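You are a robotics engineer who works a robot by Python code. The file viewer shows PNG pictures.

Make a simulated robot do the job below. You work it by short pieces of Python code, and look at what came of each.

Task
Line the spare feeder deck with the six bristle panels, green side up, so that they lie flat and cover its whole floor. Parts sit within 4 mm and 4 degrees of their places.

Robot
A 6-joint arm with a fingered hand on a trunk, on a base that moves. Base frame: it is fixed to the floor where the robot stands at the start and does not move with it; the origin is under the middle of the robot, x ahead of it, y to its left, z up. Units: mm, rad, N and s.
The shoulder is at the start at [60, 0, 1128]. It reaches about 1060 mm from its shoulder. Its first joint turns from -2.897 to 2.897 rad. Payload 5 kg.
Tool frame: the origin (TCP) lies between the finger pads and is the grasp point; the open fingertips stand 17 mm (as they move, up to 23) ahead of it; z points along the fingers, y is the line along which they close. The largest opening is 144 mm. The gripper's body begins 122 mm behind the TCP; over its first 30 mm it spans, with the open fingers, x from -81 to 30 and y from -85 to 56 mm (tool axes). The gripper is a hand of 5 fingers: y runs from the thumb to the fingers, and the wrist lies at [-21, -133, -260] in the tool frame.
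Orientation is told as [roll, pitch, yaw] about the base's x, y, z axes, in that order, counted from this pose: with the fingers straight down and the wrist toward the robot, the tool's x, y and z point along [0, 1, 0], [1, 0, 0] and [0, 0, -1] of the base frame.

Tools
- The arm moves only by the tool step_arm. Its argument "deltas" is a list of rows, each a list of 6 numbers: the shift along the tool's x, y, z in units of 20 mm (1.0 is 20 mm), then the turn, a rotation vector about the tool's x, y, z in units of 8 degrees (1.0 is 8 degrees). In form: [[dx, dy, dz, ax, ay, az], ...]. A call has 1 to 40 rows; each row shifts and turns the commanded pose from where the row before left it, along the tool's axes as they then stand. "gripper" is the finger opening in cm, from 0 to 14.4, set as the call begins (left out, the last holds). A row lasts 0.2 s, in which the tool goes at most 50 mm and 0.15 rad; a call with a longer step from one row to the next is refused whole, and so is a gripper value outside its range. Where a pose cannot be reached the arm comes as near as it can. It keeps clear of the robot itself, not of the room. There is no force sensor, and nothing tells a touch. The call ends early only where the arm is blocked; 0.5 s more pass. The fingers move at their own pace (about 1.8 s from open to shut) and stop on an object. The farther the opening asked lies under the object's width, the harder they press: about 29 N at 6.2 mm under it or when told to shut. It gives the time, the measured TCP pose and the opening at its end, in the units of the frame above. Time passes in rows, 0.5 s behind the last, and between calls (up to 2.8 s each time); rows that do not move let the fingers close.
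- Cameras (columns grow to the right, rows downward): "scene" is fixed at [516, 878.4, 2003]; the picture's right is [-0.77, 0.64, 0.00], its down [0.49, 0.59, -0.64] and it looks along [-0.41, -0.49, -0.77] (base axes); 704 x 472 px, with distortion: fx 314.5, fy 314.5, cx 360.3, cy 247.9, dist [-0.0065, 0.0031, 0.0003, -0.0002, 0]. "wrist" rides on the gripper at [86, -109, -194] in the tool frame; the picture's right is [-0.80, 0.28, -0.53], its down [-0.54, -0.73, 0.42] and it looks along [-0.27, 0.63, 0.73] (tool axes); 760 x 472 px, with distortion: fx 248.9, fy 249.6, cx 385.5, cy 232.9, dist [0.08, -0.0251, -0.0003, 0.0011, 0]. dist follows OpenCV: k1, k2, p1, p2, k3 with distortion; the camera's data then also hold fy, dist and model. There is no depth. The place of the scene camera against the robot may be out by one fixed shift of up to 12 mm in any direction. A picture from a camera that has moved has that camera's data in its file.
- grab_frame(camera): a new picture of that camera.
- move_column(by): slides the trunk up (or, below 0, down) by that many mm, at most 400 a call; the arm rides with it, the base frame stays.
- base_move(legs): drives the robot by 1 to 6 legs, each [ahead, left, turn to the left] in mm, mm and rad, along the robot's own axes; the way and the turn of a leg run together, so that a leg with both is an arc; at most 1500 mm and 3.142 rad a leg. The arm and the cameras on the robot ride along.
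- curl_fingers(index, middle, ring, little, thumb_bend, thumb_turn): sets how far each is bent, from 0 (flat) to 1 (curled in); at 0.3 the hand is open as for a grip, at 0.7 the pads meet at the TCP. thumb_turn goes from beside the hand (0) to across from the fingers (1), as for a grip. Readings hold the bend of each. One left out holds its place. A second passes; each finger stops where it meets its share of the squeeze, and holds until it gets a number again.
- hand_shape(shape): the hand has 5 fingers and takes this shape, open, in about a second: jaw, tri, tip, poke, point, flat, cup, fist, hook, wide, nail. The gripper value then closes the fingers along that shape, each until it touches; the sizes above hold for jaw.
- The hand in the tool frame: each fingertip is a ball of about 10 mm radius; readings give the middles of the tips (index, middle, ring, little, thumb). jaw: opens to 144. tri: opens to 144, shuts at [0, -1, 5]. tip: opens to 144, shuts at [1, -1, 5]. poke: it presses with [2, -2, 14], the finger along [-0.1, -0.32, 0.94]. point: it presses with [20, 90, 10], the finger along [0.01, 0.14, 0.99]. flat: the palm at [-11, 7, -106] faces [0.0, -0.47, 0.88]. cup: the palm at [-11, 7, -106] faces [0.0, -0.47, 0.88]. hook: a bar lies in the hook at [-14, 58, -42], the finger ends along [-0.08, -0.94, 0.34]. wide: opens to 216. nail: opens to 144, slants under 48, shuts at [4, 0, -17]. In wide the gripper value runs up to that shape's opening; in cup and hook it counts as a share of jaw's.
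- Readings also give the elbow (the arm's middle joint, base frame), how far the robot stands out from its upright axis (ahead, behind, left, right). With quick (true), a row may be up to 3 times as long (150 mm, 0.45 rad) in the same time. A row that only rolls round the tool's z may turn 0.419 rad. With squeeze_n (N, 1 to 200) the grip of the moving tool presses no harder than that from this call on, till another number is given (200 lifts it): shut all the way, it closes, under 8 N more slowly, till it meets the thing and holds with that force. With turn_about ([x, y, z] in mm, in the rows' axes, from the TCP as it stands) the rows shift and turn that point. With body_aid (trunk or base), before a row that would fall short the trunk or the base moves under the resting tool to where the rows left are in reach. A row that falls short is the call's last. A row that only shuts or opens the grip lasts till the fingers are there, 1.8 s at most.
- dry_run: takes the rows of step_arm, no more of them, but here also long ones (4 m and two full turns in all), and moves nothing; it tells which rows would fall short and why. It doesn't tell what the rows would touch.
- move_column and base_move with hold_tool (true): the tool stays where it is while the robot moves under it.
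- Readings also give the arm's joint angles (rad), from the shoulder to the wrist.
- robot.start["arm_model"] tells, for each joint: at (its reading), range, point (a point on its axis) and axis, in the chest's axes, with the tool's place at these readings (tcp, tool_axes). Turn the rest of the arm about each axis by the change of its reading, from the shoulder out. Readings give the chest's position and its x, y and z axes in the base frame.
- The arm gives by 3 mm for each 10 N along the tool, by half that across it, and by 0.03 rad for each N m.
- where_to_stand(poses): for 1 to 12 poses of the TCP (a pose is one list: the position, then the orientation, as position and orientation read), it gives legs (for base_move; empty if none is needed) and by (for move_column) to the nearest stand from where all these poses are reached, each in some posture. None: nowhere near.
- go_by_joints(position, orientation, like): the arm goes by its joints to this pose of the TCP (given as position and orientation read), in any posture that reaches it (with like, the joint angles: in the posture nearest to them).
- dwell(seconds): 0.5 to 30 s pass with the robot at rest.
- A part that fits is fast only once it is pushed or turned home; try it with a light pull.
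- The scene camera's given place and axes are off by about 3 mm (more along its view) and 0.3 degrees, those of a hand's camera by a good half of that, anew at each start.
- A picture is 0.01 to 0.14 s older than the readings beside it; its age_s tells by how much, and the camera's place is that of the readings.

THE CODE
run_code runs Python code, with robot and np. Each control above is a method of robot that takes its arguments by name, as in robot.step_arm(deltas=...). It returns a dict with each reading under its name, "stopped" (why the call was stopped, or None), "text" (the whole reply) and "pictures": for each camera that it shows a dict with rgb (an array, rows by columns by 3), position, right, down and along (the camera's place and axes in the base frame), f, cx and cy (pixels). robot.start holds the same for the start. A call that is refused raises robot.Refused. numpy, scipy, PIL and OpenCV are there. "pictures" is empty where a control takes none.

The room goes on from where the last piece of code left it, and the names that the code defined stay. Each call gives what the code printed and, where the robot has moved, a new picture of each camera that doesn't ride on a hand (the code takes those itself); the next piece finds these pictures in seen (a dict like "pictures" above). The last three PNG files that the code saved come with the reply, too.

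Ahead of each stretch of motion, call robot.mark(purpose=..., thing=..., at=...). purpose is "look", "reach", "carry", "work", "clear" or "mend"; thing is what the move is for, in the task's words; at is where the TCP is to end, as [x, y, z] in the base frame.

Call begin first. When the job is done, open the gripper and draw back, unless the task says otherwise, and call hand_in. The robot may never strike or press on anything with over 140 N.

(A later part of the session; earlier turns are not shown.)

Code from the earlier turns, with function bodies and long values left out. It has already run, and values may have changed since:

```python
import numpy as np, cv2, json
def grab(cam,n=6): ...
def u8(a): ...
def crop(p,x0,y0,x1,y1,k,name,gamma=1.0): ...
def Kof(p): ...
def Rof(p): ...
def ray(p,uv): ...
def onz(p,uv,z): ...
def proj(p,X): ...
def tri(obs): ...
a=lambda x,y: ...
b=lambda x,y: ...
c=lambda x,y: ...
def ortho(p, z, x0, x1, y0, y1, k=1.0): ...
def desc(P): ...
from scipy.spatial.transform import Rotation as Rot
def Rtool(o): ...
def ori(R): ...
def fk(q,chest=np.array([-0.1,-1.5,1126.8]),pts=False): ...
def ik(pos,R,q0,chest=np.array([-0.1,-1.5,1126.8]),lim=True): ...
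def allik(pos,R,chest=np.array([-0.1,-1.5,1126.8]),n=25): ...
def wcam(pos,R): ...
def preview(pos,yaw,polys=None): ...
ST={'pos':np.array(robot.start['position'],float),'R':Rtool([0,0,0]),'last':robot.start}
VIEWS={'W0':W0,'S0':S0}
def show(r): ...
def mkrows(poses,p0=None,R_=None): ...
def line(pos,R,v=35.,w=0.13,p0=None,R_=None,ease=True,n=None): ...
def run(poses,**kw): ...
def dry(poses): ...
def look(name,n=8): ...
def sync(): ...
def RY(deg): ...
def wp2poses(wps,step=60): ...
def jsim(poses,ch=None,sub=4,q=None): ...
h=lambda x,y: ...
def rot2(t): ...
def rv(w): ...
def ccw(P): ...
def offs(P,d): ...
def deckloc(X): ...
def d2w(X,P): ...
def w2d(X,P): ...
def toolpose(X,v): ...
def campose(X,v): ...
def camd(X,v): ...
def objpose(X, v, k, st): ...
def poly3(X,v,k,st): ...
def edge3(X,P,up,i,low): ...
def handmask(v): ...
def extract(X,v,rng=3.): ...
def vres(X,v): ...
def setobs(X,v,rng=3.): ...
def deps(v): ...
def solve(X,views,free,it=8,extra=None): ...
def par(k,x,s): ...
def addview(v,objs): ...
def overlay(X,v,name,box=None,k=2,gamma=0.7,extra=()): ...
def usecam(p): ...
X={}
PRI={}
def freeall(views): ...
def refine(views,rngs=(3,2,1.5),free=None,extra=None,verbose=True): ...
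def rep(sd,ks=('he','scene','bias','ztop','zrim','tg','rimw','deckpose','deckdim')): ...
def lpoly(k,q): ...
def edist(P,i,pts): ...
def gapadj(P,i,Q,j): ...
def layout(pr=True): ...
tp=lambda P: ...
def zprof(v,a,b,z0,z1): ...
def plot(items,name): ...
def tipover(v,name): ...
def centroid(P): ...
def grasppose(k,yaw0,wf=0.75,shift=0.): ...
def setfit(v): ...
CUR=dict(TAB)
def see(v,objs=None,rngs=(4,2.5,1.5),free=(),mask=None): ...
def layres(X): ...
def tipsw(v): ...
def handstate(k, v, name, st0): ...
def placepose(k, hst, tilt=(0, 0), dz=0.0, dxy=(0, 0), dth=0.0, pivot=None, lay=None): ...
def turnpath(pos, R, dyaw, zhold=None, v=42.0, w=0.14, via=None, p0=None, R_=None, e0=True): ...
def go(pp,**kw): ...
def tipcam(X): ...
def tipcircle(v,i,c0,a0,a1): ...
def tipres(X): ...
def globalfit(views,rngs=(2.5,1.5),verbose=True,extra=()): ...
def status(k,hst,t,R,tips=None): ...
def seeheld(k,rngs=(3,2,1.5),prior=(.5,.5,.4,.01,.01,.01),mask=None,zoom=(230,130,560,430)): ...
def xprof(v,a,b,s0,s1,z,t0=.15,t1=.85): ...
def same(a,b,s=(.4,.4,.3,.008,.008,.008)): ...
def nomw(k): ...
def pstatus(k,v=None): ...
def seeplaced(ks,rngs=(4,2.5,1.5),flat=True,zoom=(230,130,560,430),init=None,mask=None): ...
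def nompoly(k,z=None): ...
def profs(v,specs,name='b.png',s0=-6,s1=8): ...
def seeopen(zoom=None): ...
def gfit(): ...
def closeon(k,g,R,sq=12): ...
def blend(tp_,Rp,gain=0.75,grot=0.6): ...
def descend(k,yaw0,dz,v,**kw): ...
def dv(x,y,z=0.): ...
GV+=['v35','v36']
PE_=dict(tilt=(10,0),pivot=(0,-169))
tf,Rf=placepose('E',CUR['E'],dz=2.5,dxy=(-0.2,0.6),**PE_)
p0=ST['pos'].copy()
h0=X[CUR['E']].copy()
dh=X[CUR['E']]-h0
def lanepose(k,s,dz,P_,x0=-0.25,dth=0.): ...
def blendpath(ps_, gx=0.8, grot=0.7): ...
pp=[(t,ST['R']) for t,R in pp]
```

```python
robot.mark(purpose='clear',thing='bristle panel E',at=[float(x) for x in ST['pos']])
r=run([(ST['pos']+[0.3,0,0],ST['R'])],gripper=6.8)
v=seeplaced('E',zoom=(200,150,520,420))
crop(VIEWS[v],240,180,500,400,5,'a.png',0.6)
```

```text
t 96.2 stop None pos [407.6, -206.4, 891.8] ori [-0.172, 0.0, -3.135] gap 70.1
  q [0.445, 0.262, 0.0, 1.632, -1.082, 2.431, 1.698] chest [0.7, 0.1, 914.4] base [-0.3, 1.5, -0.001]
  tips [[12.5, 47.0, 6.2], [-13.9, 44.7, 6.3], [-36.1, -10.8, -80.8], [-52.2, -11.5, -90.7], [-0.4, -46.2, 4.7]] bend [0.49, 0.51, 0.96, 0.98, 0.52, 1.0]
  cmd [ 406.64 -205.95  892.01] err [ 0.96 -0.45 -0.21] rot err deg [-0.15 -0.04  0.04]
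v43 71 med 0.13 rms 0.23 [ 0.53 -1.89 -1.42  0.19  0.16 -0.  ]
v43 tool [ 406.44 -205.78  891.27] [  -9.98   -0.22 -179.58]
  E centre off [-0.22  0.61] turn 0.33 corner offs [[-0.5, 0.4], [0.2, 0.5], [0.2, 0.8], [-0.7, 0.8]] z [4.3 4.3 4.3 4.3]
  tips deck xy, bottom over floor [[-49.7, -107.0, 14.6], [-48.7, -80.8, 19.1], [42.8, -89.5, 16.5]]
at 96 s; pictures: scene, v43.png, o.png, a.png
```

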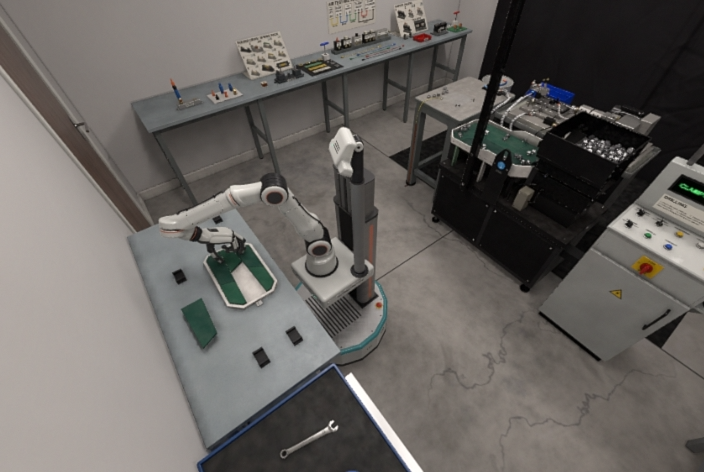

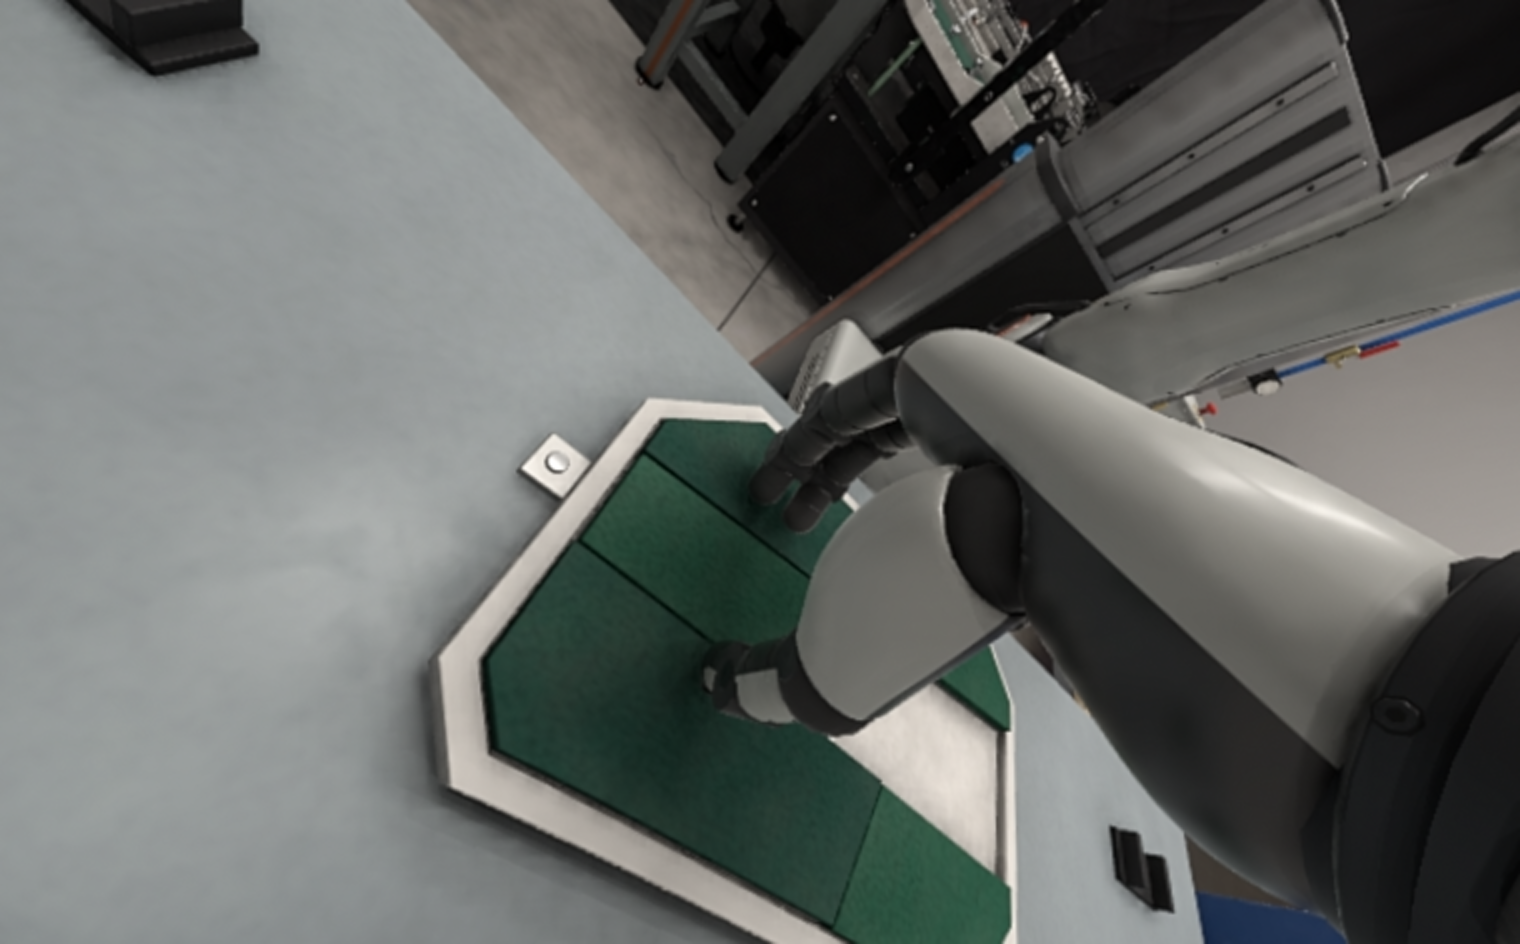

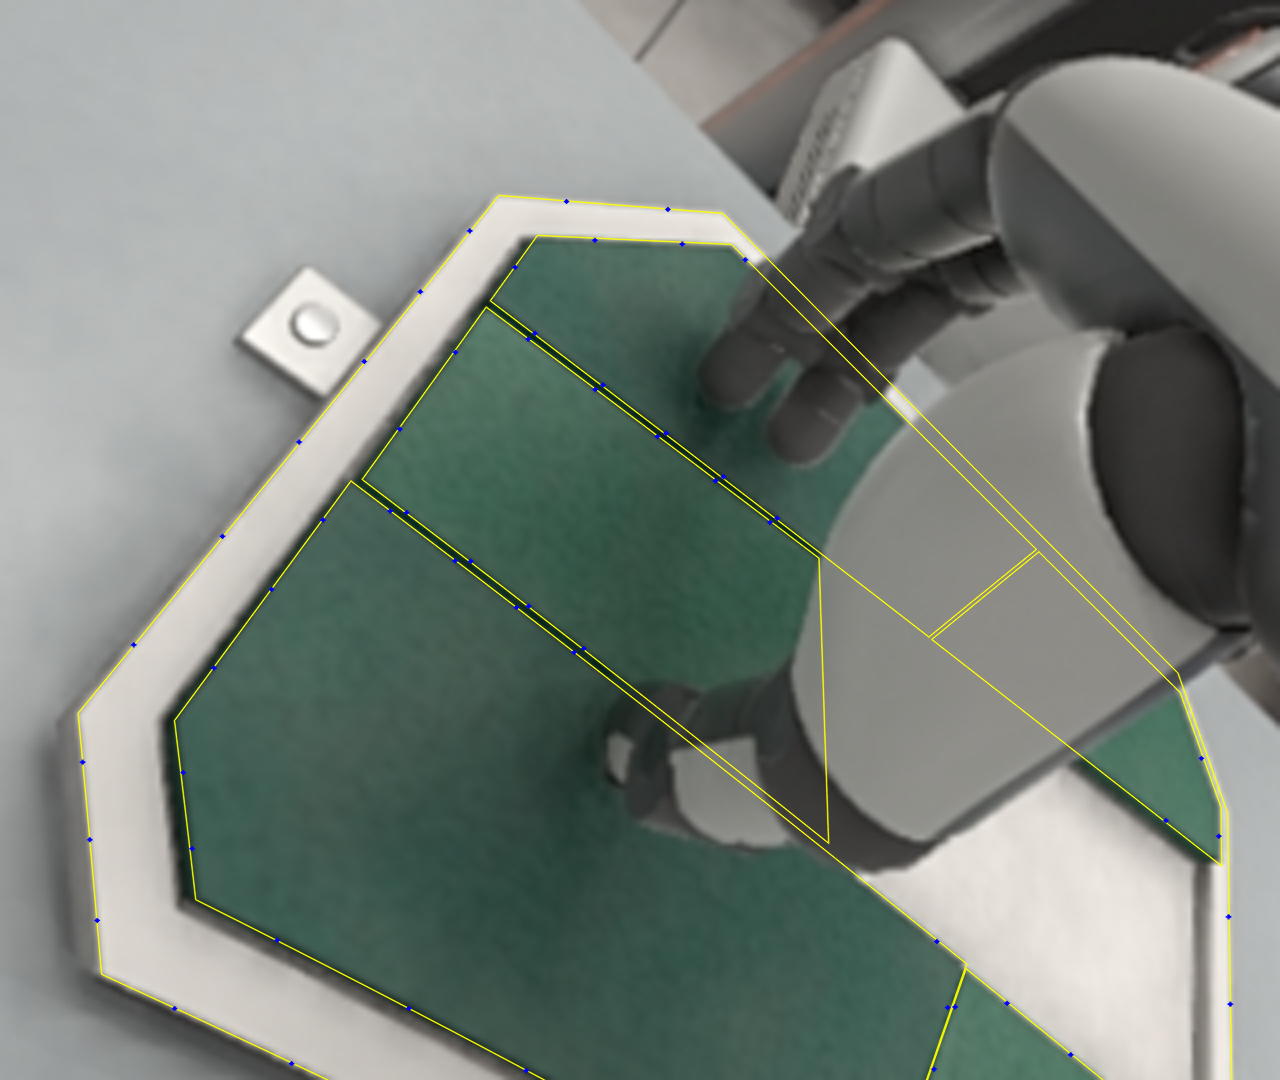

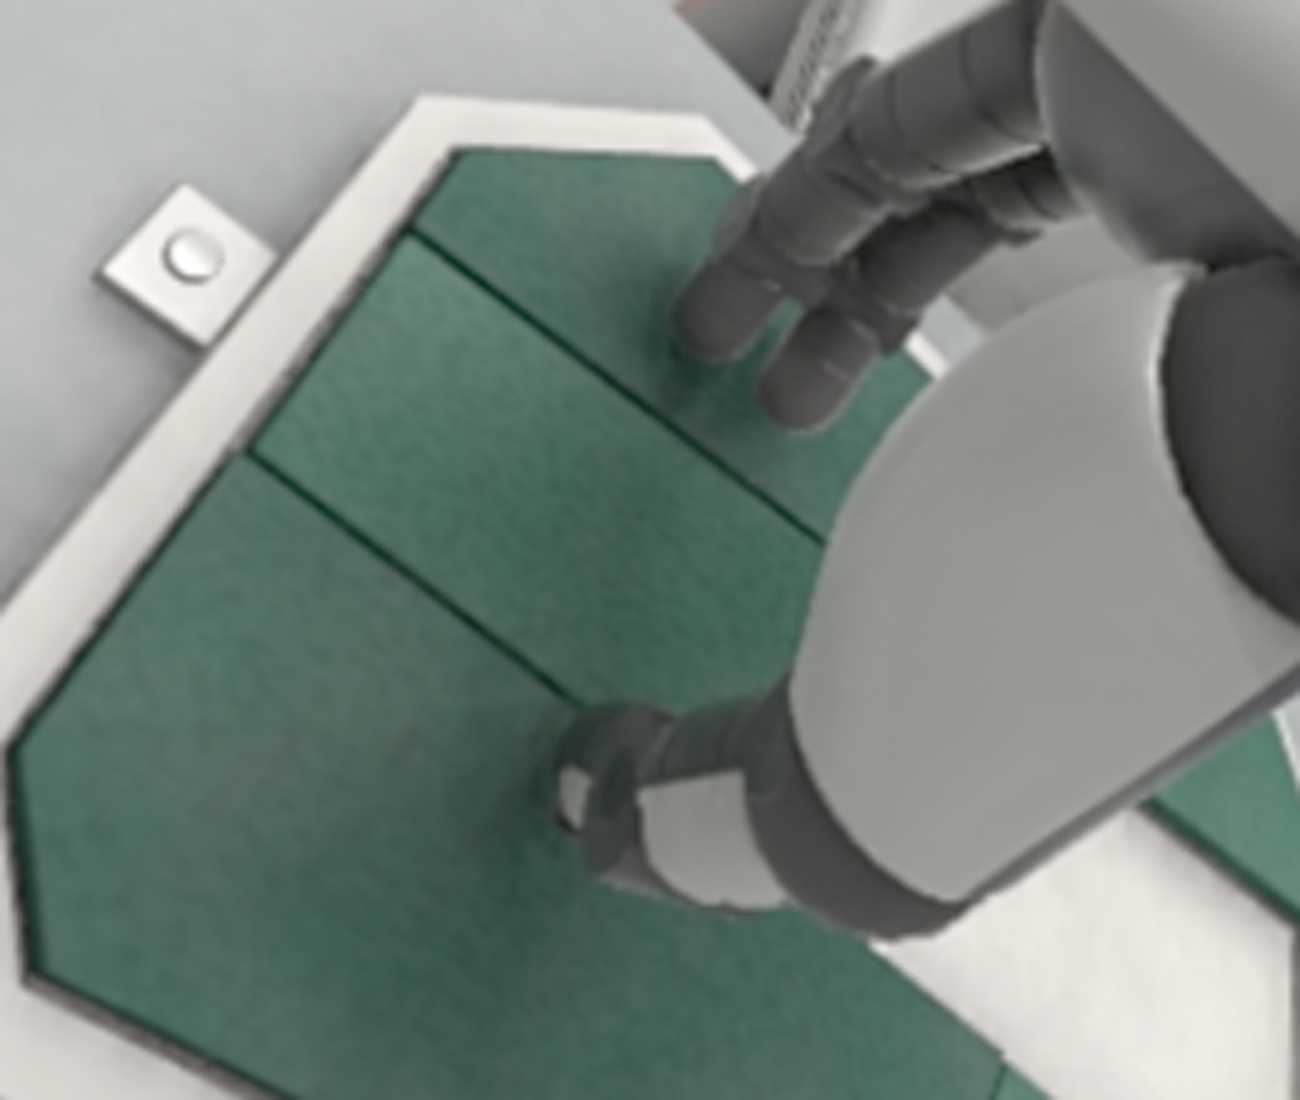

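```python
g,yw,wd=grasppose('D',0);print(g,yw,wd)
robot.mark(purpose='reach',thing='bristle panel D',at=[g[0],g[1],X['ztop'][0]+3.2])
p0=ST['pos'].copy();hv=np.array([g[0]-4,g[1]-8,920])
pp=[(p0+[0,0,8],ST['R']),(p0+[2,2,22],ST['R'])]
pp+=turnpath(hv,RY(yw),180,via=[p0+[60,50,45],(g[0]-45,g[1]-50,930)],p0=pp[-1][0],R_=pp[-1][1],w=0.145)+[(hv,RY(yw))]
r=go(pp,gripper=9.8)
v=seeopen()
```

```text
[643.37  15.06] -0.08535819026222886 75.66442055119155
t 101.8 stop None pos [639.7, 5.2, 921.5] ori [-0.002, -0.005, 0.002] gap 100.2
  q [0.033, 0.007, 0.0, 1.869, -0.152, 0.712, -0.239] chest [0.8, 0.6, 914.5] base [-0.3, 1.5, -0.001]
  tips [[12.0, 59.0, 6.2], [-13.4, 59.6, 6.0], [-35.6, -9.9, -78.3], [-52.0, -11.9, -87.9], [-0.1, -59.7, 5.1]] bend [0.42, 0.43, 0.95, 0.96, 0.42, 0.99]
  cmd [639.37   7.06 920.  ] err [ 0.33 -1.86  1.5 ] rot err deg [-0.11 -0.29  0.2 ]
v44 30 med 0.10 rms 0.15 [ 0.21 -0.72 -0.44 -0.03 -0.04  0.03]
v44 tool [640.97   6.5  921.36] [-0.1  -0.33  0.02]
at 102 s; pictures: scene, v44.png, o.png
```

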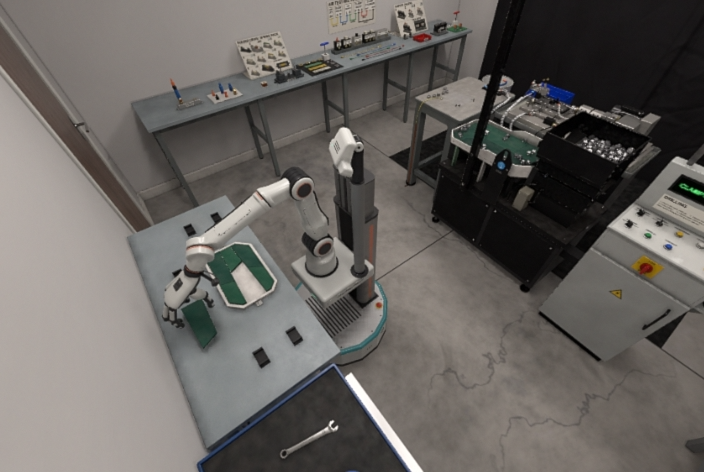

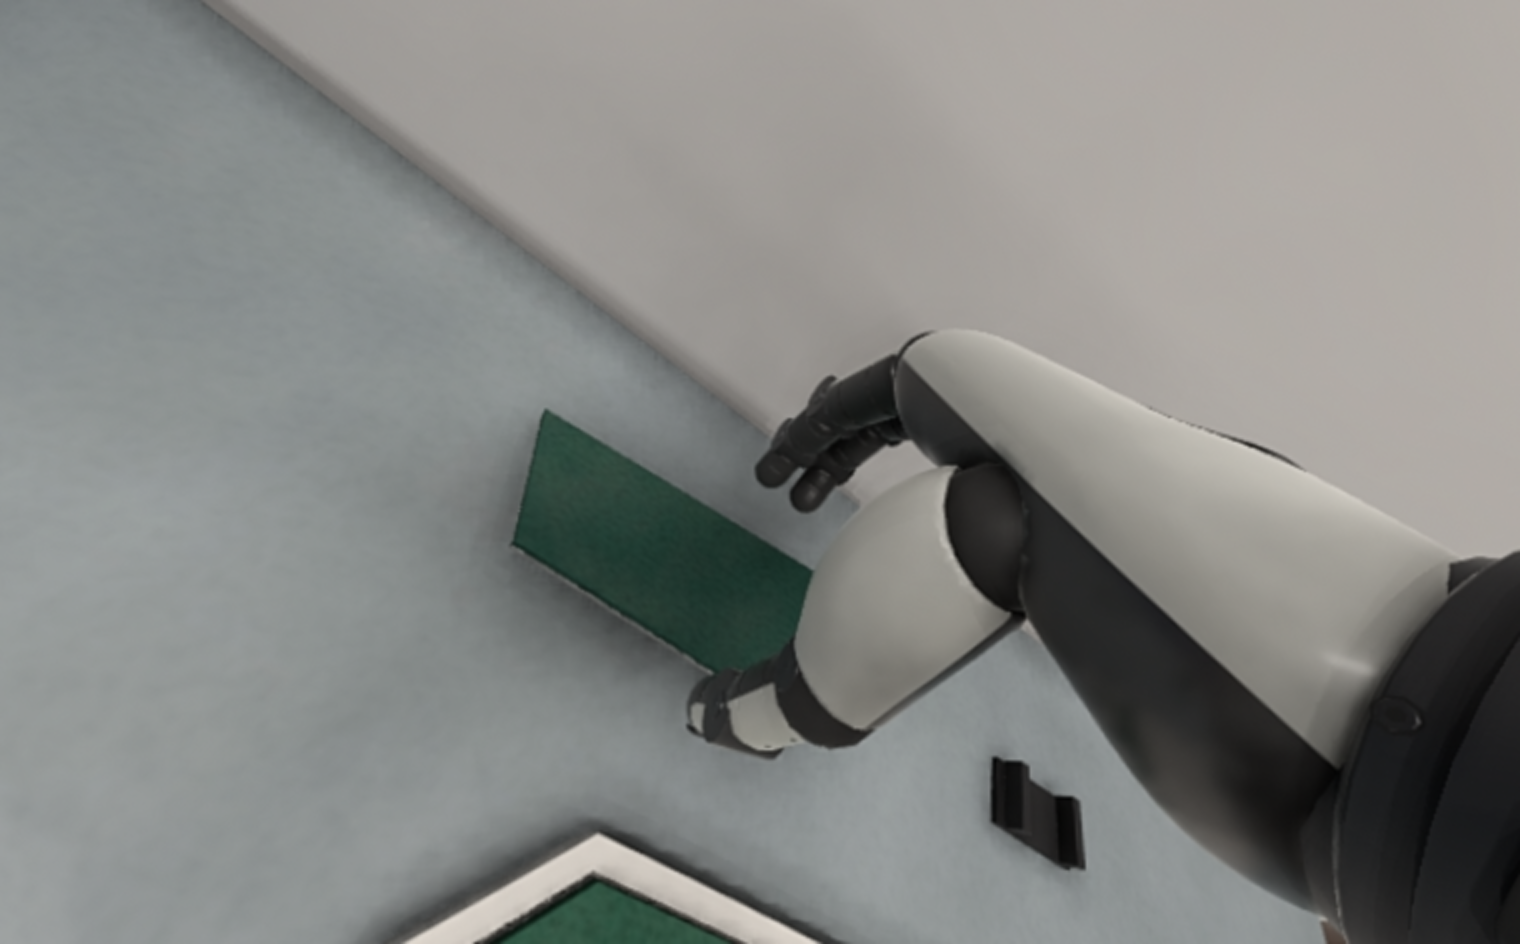

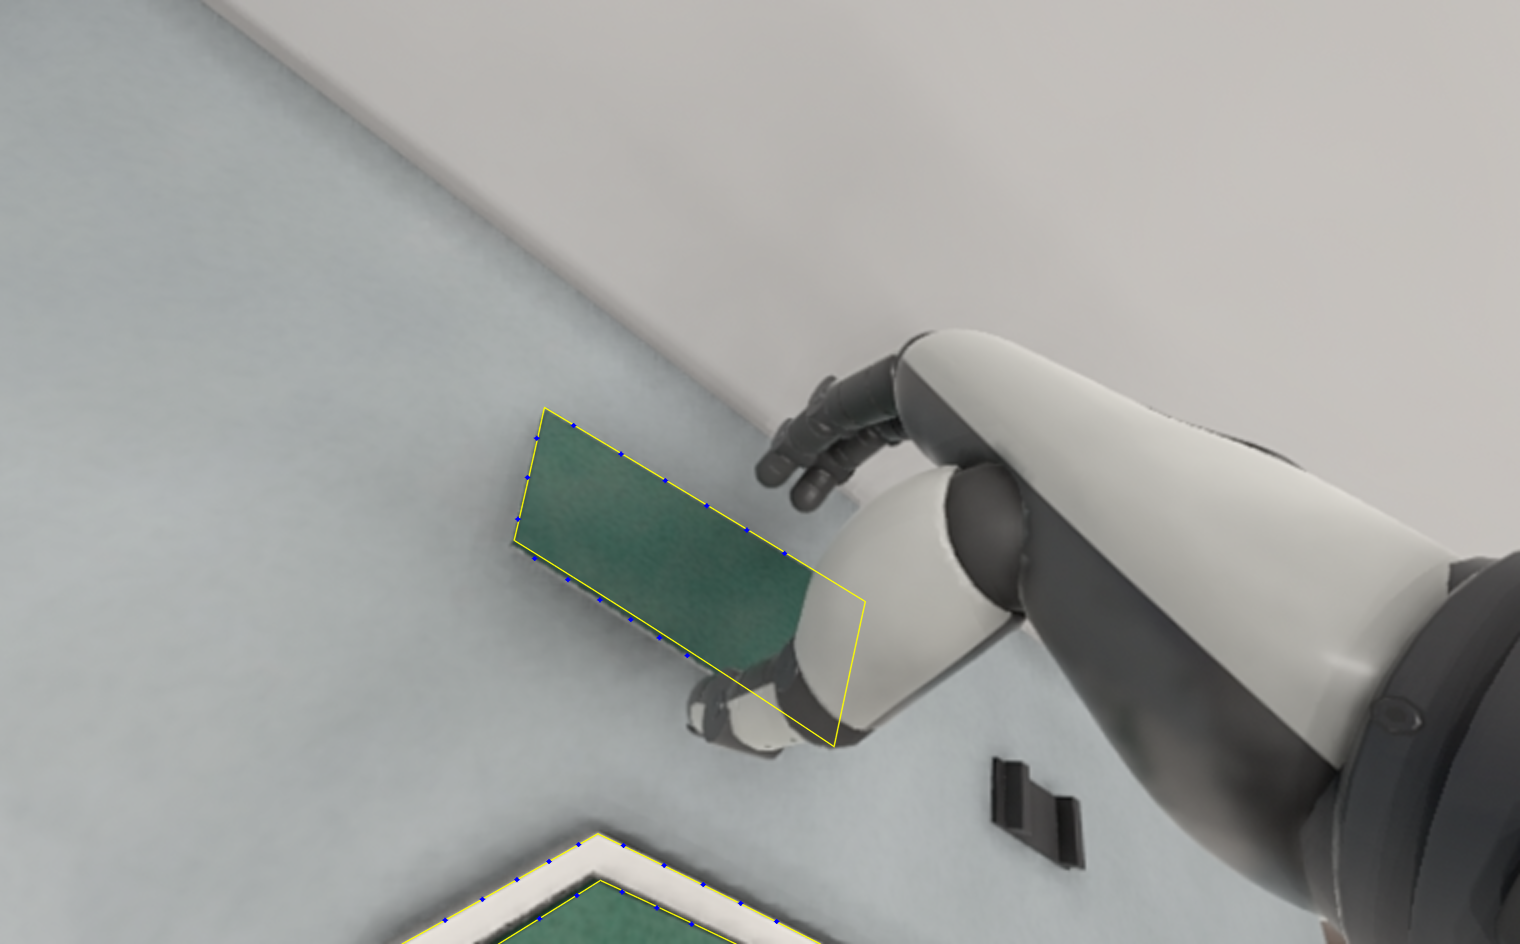

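```python
GV+=['v43','v44'];sd=gfit()
for k in 'ABCEF': pstatus(k,'v43')
gD,RD,v=descend('D',0,3.0,'v44',wf=0.9)
e=ST['pos']-gD
if np.abs(e).max()<2.5: v=closeon('D',ST['pos']-0.6*e,RD,sq=13)
```

```text
he [ 2.0673 -3.9451 -2.209   0.0001 -0.0028 -0.0006] +- [0.2671 0.2944 0.5423 0.0008 0.0006 0.0009]
bias [ 0.   -0.11  0.31 -0.  ] +- [0.15 0.07 0.05 0.08]
tg [7.5] +- [0.13]
ztop [881.93] +- [0.59]
zrim [866.97] +- [0.59]
zpl [871.35] +- [0.6]
rimw [12.] +- [0.01]
deckpose [ 414.0586 -112.7151   -0.0466] +- [0.2353 0.2392 0.0008]
deckdim [100.04 170.03  49.89  20.15  41.88  30.18] +- [0.12 0.18 0.12 0.11 0.18 0.15]
gaps [0.86 1.3 ] +- [0.29 0.31]
lay rms 0.05964368205229858
  A centre off [ 0.81 -1.26] turn 0.16 corner offs [[0.7, -1.2], [0.6, -1.3], [0.6, -1.3], [1.0, -1.4], [1.0, -1.2]] z [4.4 4.4 4.4 4.4 4.4]
  B centre off [-0.88 -0.34] turn 0.04 corner offs [[-0.9, -0.3], [-0.9, -0.4], [-0.8, -0.4], [-0.8, -0.3], [-0.9, -0.3]] z [4.4 4.4 4.4 4.4 4.4]
  C centre off [ 0.1  -0.85] turn 0.14 corner offs [[0.3, -0.9], [0.3, -0.8], [0.3, -0.8], [-0.1, -0.8], [-0.2, -0.9]] z [4.4 4.4 4.4 4.4 4.4]
  E centre off [-0.23  0.52] turn 0.31 corner offs [[-0.5, 0.3], [0.1, 0.4], [0.1, 0.7], [-0.7, 0.7]] z [4.4 4.4 4.4 4.4]
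  F centre off [-0.76  0.11] turn 0.14 corner offs [[-0.9, 0.2], [-1.0, 0.0], [-0.6, 0.0], [-0.5, 0.1], [-0.5, 0.2]] z [4.4 4.4 4.4 4.4 4.4]
grasp [645.19  15.27] 884.9342009011448 0.7615550953504705 75.63141616037612
t 102.9 stop None pos [644.8, 15.4, 886.2] ori [-0.001, 0.0, 0.008] gap 100.2
  q [0.016, 0.045, 0.0, 1.915, -0.133, 0.62, -0.202] chest [0.8, 0.7, 914.5] base [-0.3, 1.5, -0.001]
  tips [[12.0, 59.0, 6.2], [-13.4, 59.6, 6.0], [-35.6, -9.9, -78.3], [-52.0, -11.9, -87.9], [-0.1, -59.7, 5.1]] bend [0.42, 0.43, 0.95, 0.96, 0.42, 0.99]
  cmd [645.19  15.27 884.93] err [-0.39  0.13  1.27] rot err deg [-0.06 -0.   -0.3 ]
v45 26 med 0.08 rms 0.14 [-0.01  1.35  0.01 -0.01 -0.05  0.02]
v45 tool [644.64  15.6  886.04] [-0.19 -0.05  0.44]
  off target [-0.56  0.33  1.1 ] tips z under top [2.09 1.8  1.04]
t 105.6 stop None pos [644.6, 14.6, 885.3] ori [-0.003, 0.0, 0.008] gap 68.8
  q [0.017, 0.045, 0.0, 1.916, -0.131, 0.616, -0.202] chest [0.8, 0.7, 914.4] base [-0.3, 1.5, -0.001]
  tips [[11.9, 41.0, 5.9], [-12.6, 41.8, 6.6], [-34.6, -7.6, -92.5], [-51.4, -8.0, -99.9], [-0.6, -50.9, 4.1]] bend [0.52, 0.52, 1.0, 1.0, 0.5, 1.0]
  cmd [644.97  15.4  885.38] err [-0.37 -0.8  -0.08] rot err deg [0.02 0.05 0.02]
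v46 24 med 0.05 rms 0.20 [-0.43  1.15 -0.74  0.01 -0.02 -0.03]
v46 h_D23 [ 2.23 -1.98  4.27] [-0.21 -0.01  1.25] moved [[-0.3, -0.1, -1.3], [-0.8, 1.1, -1.6], [-4.1, 1.4, -1.5], [-4.2, -0.1, -1.1]]
at 106 s; pictures: scene, v45.png, o.png, v46.png
```

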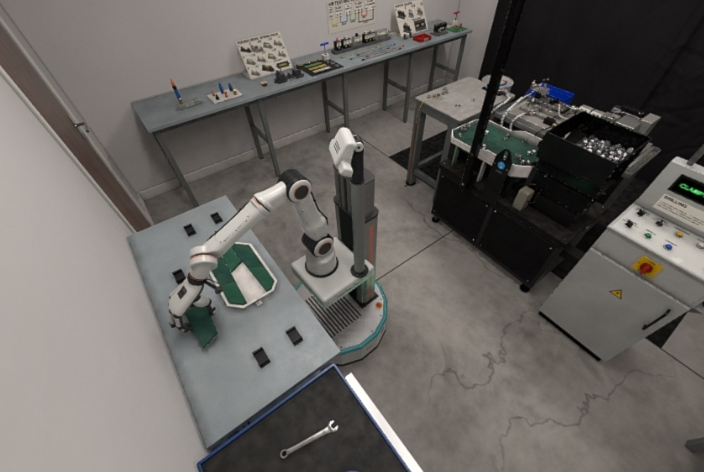

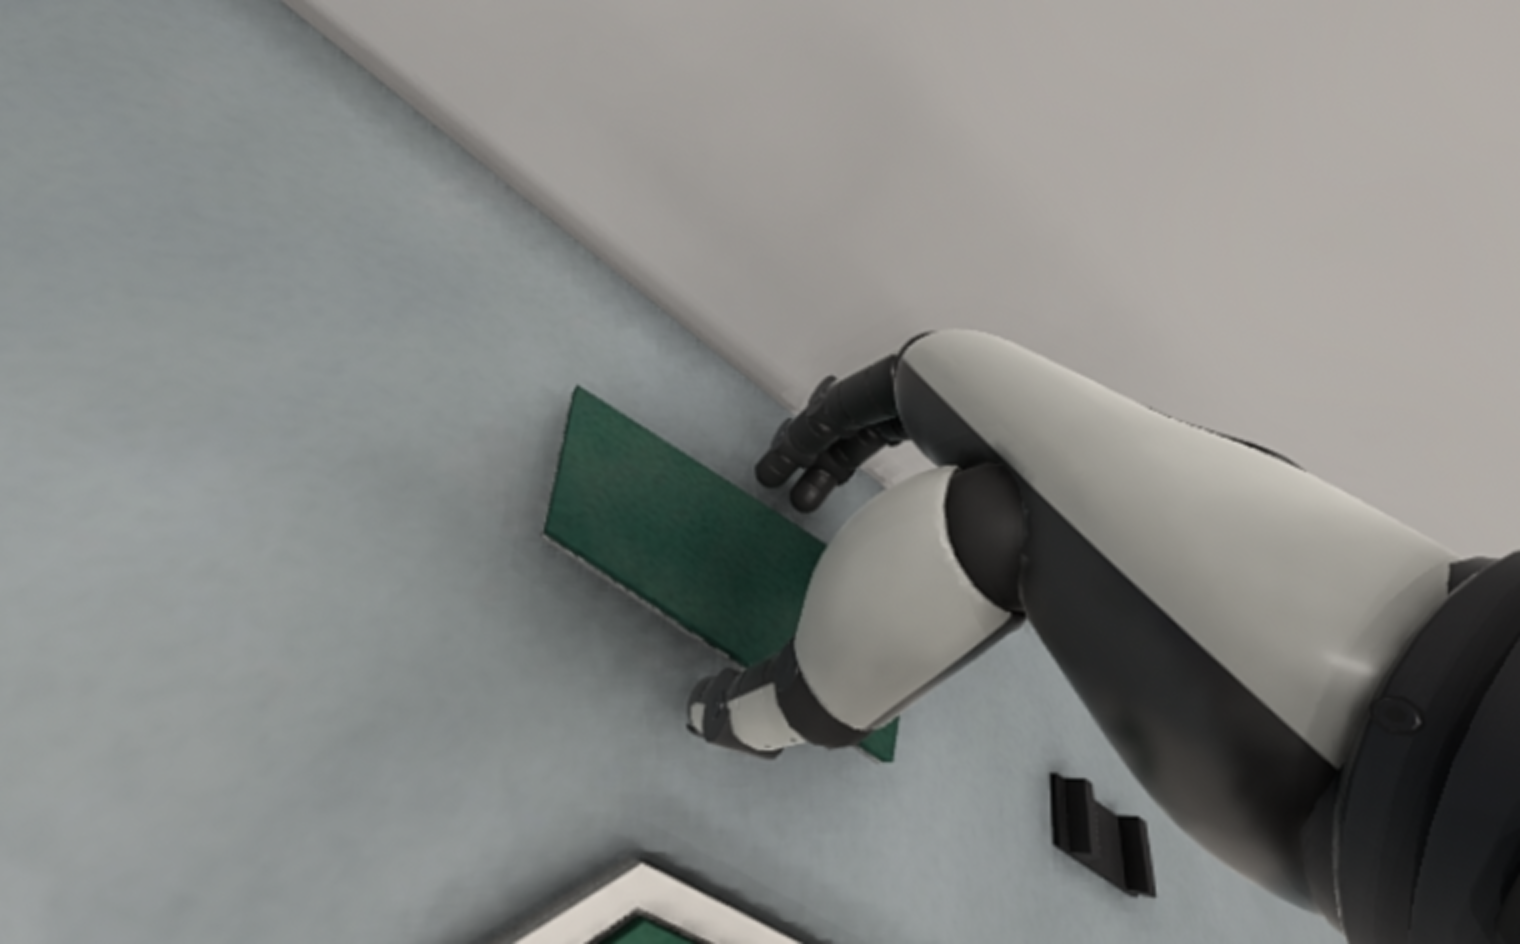

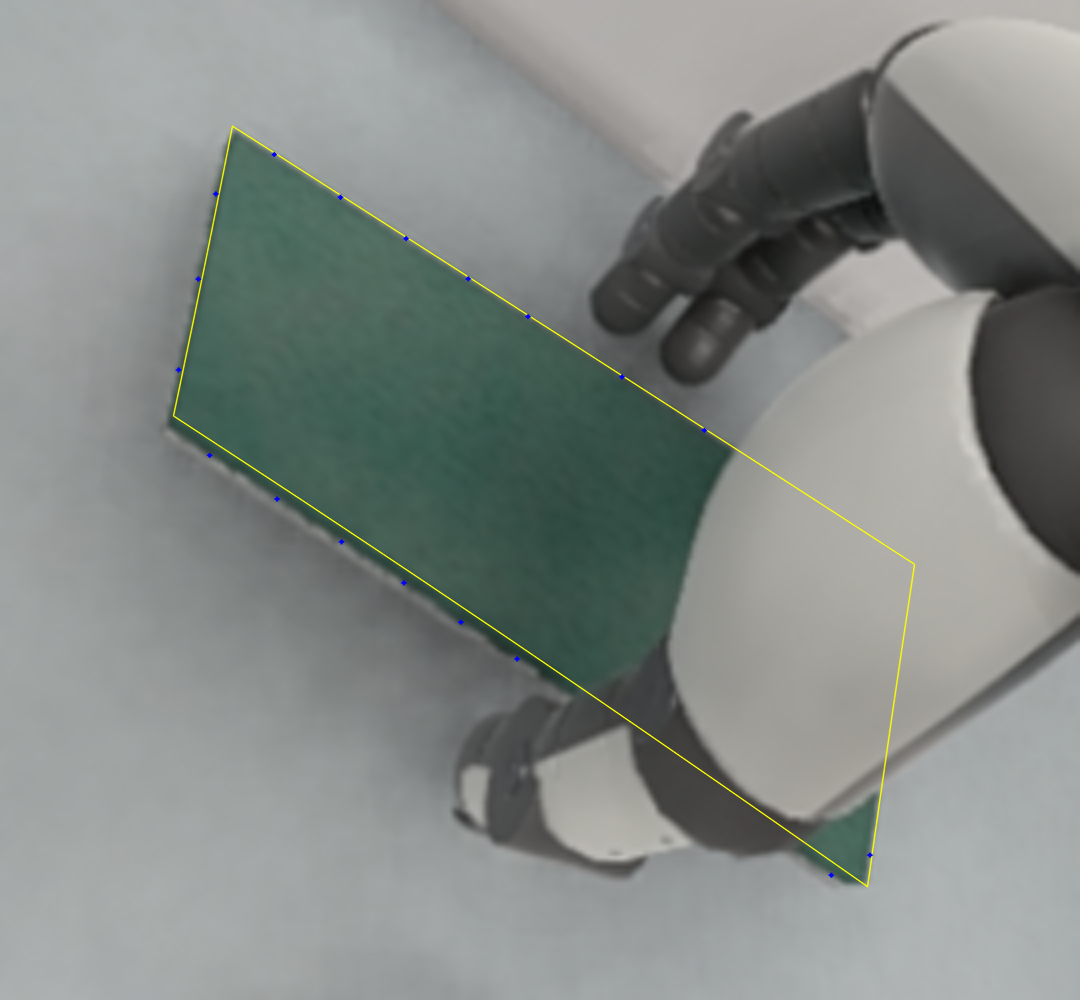

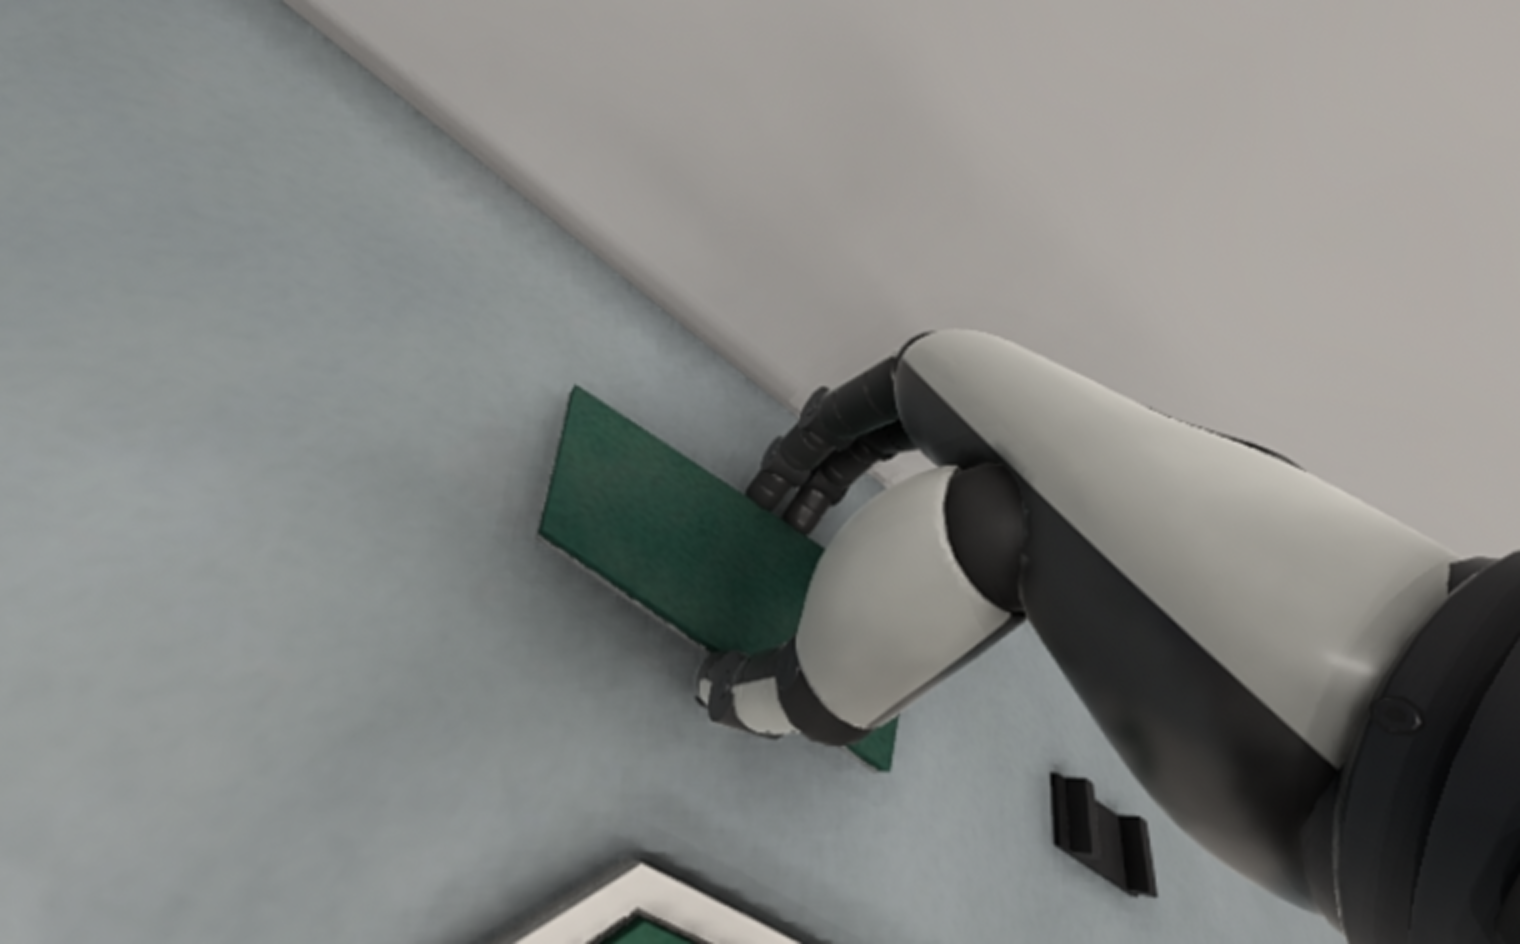

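```python
hn=CUR['D'];PRI[hn]=(X[hn].copy(),np.array([5,5,5,.1,.1,.1]))
onrest=(lambda X:(poly3(X,'v46','D',hn)[0][:,2]-X['ztop'][0])/0.3,{hn,'v_v46'},False)
sd=refine(['v46'],(2,1.5),free=['v_v46',hn],extra=[onrest]);print(X[hn][:3],np.degrees(X[hn][3:]),sd[hn][:3],np.degrees(sd[hn][3:]));setfit('v46');print(ST['pos'])
PD_=dict(tilt=(6.3,0),pivot=(0,-48))
tf,Rf=lanepose('D',-0.6,2.5,PD_);status('D',CUR['D'],tf,Rf)
robot.mark(purpose='carry',thing='bristle panel D',at=[float(x) for x in tf])
p0=ST['pos'].copy();h0=X[CUR['D']].copy()
r=run([(p0+[0,0,d],ST['R']) for d in(5,16)]+[(p0+[-6,0,30],ST['R'])])
v=seeheld('D',prior=(1,1,.5,.01,.02,.03),zoom=(230,160,500,410))
```

```text
v46 24 med 0.03 rms 0.11 [-0.42  1.29 -0.31  0.01 -0.02 -0.04]
[ 2.18 -2.41  3.35] [0.03 0.04 1.22] [0.16 0.18 0.31] [0.21 0.14 0.12]
[644.72  15.14 885.28]
  bottom corners (deck xy | off nominal | over floor)
[[-32.34 -49.77  -0.24  -0.59   2.37]
 [ 32.27 -20.24  -0.24  -0.77   5.63]
 [ 37.87 167.3   -0.24  -1.91  26.34]
 [-47.55 167.31  -0.24  -1.91  26.34]]
  tips deck xy, bottom over floor [[-47.2, 55.3, 14.0], [-49.7, 79.6, 16.1], [43.6, 74.0, 16.2]]
t 106.7 stop None pos [636.8, 15.2, 914.3] ori [-0.003, -0.002, 0.008] gap 68.7
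  q [0.017, 0.005, 0.0, 1.888, -0.154, 0.695, -0.222] chest [0.8, 0.7, 914.4] base [-0.3, 1.5, -0.001]
  tips [[11.9, 41.0, 5.9], [-12.6, 41.8, 6.6], [-36.6, -7.0, -92.6], [-51.6, -7.9, -100.0], [-0.6, -50.9, 4.1]] bend [0.52, 0.52, 1.0, 1.0, 0.5, 1.0]
  cmd [638.72  15.14 915.28] err [-1.92  0.06 -0.98] rot err deg [0.04 0.01 0.05]
v47 30 med 0.04 rms 0.06 [-1.27  0.07 -0.37 -0.    0.01 -0.02]
v47 h_D24 [ 2.31 -2.39  3.43] [0.04 0.41 1.34]
  tool [637.93  14.87 913.84] [-0.11 -0.04  0.46]
  bottom corners (deck xy | off nominal | over floor)
[[ 245.14  259.12  277.24  308.29   39.97]
 [ 180.    230.6   147.48  250.07   39.88]
 [ 170.94   42.06  132.84 -127.16   38.34]
 [ 256.34   40.48  303.65 -128.75   38.14]]
  tips deck xy, bottom over floor [[258.0, 152.0, 39.1], [260.1, 127.6, 38.4], [166.9, 134.5, 39.4]]
at 107 s; pictures: scene, v47.png, o.png
```

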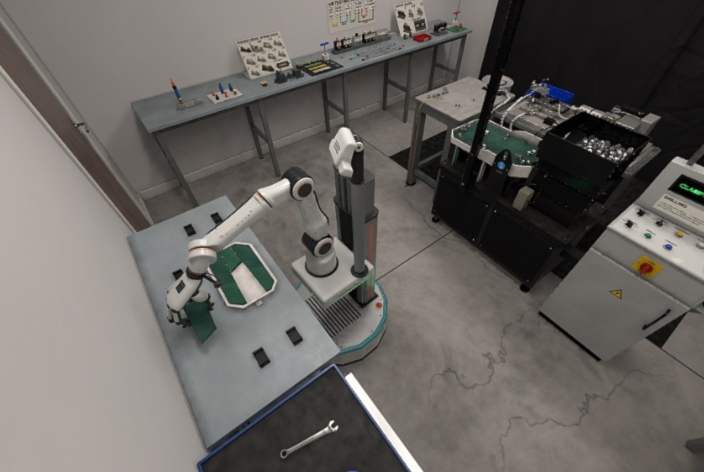

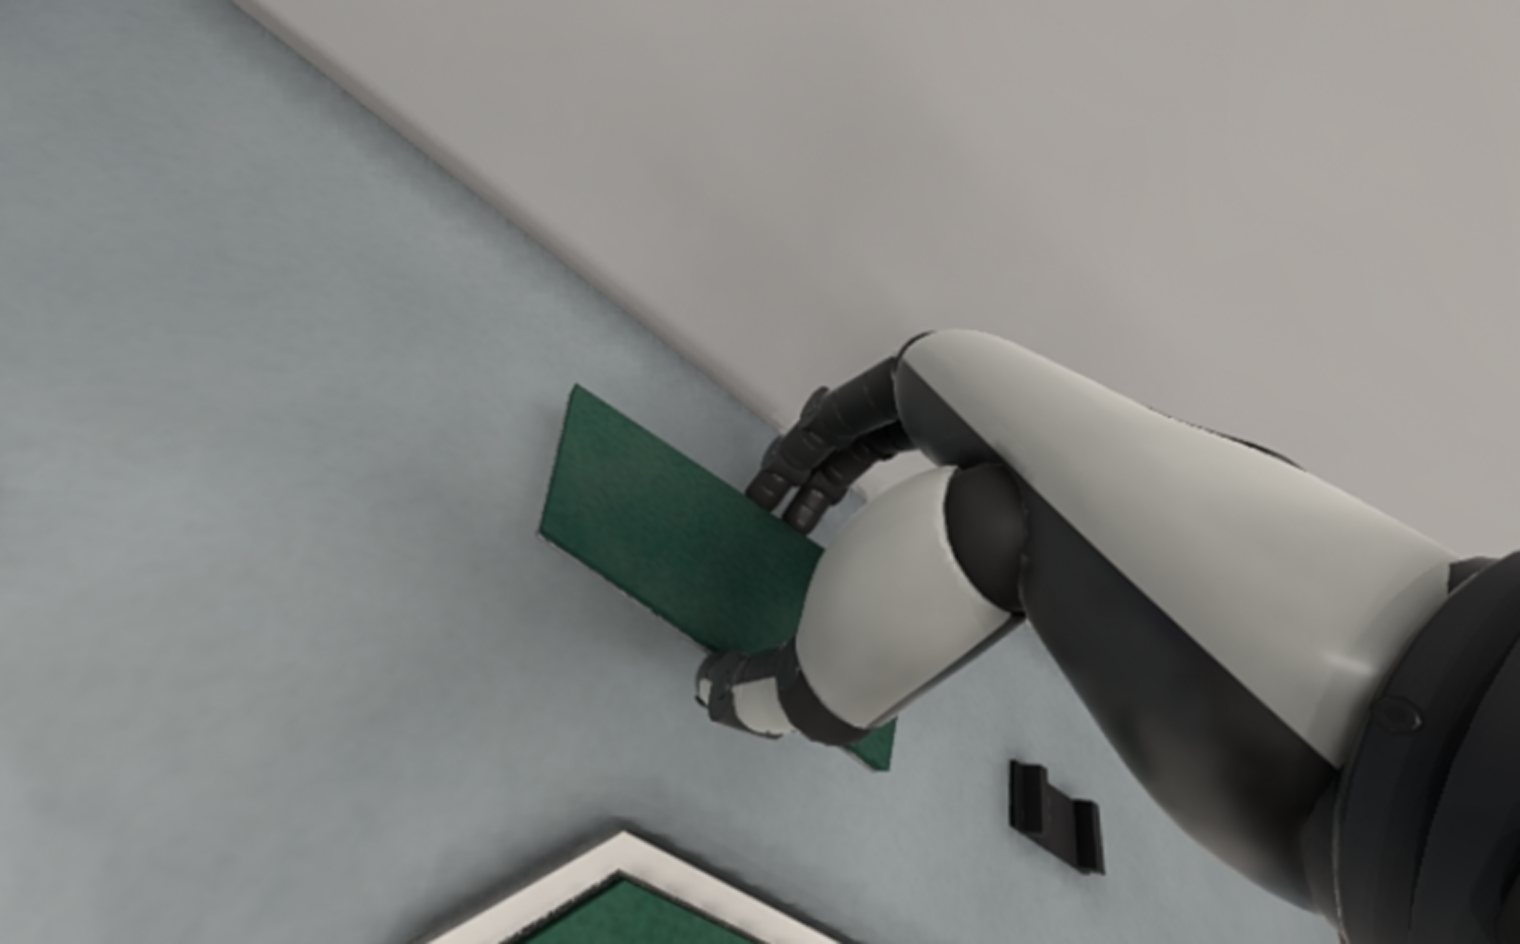

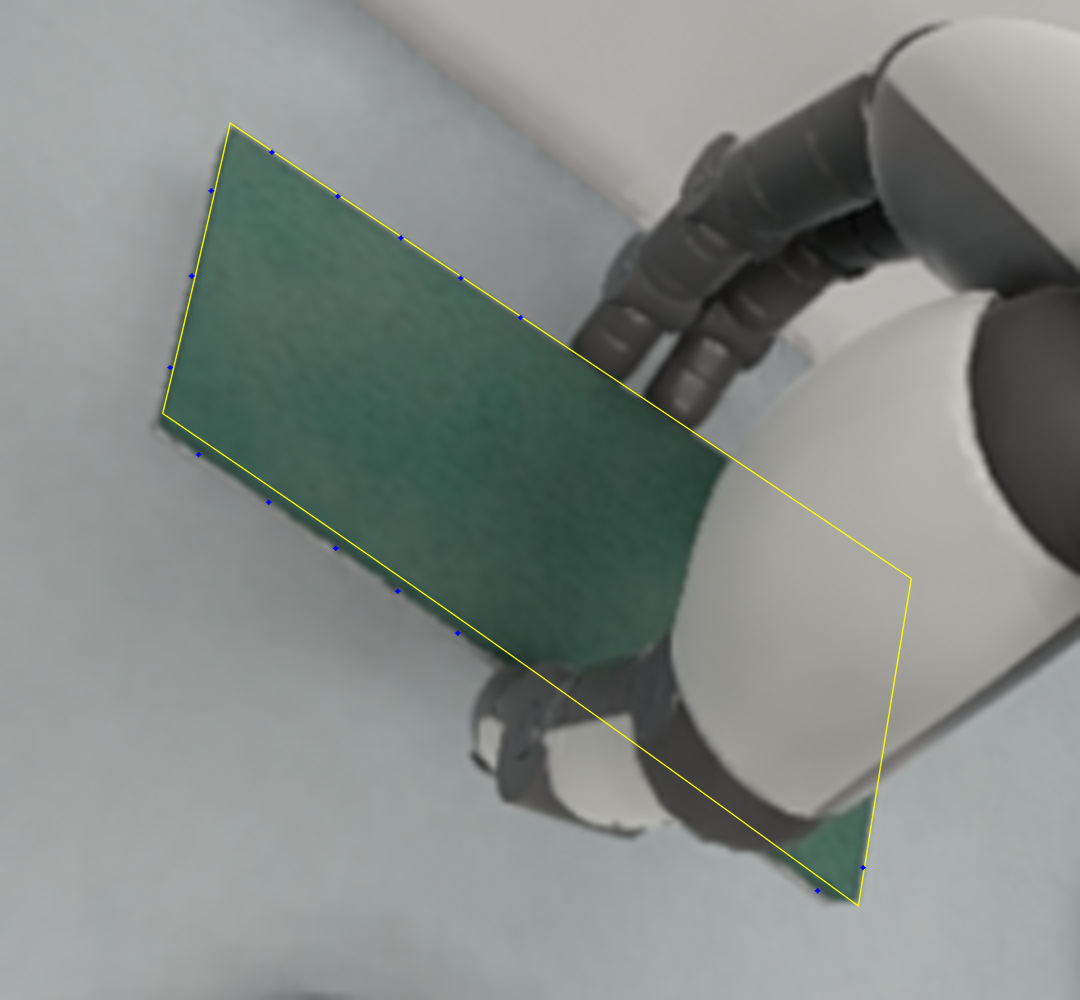

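```python
PD_=dict(tilt=(6.6,0),pivot=(0,-48))
tp_,Rp=lanepose('D',22,16,PD_)
pp=turnpath(tp_,Rp,-180,via=[(570,15,932),(tp_[0]+50,tp_[1]+10,928)],w=0.14)+[(tp_,Rp)]
print(len(pp));r=go(pp)
v=seeheld('D',rngs=(4,2.5,1.5),prior=(.6,.6,.3,.006,.012,.02),zoom=(130,100,510,410))
```

```text
26
t 112.3 stop None pos [412.3, -21.3, 905.3] ori [-0.129, 0.009, -3.108] gap 68.4
  q [0.061, 0.12, 0.0, 1.773, -0.885, 2.431, 2.072] chest [0.7, 0.6, 914.5] base [-0.3, 1.5, -0.001]
  tips [[11.1, 40.6, 5.8], [-12.6, 41.8, 6.6], [-35.7, -6.0, -92.8], [-51.6, -7.9, -100.0], [-0.6, -50.9, 4.1]] bend [0.53, 0.52, 1.0, 1.0, 0.49, 1.0]
  cmd [410.81 -20.63 904.55] err [ 1.49 -0.67  0.75] rot err deg [ 0.23 -0.17  0.43]
v48 102 med 0.11 rms 0.19 [-0.09 -0.57  0.66  0.04 -0.08 -0.03]
v48 h_D25 [ 2.39 -3.16  3.49] [0.04 0.41 1.02]
  tool [411.22 -20.68 906.13] [  -7.35    0.57 -178.08]
  bottom corners (deck xy | off nominal | over floor)
[[-29.95 -27.45   2.15  21.73  16.86]
 [ 34.26   2.89   1.75  22.36  20.67]
 [ 37.32 190.3   -0.78  21.08  43.02]
 [-48.08 189.2   -0.77  19.98  42.65]]
  tips deck xy, bottom over floor [[-46.7, 78.3, 29.7], [-49.8, 101.8, 31.9], [43.6, 97.0, 32.3]]
at 112 s; pictures: scene, v48.png, o.png
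```

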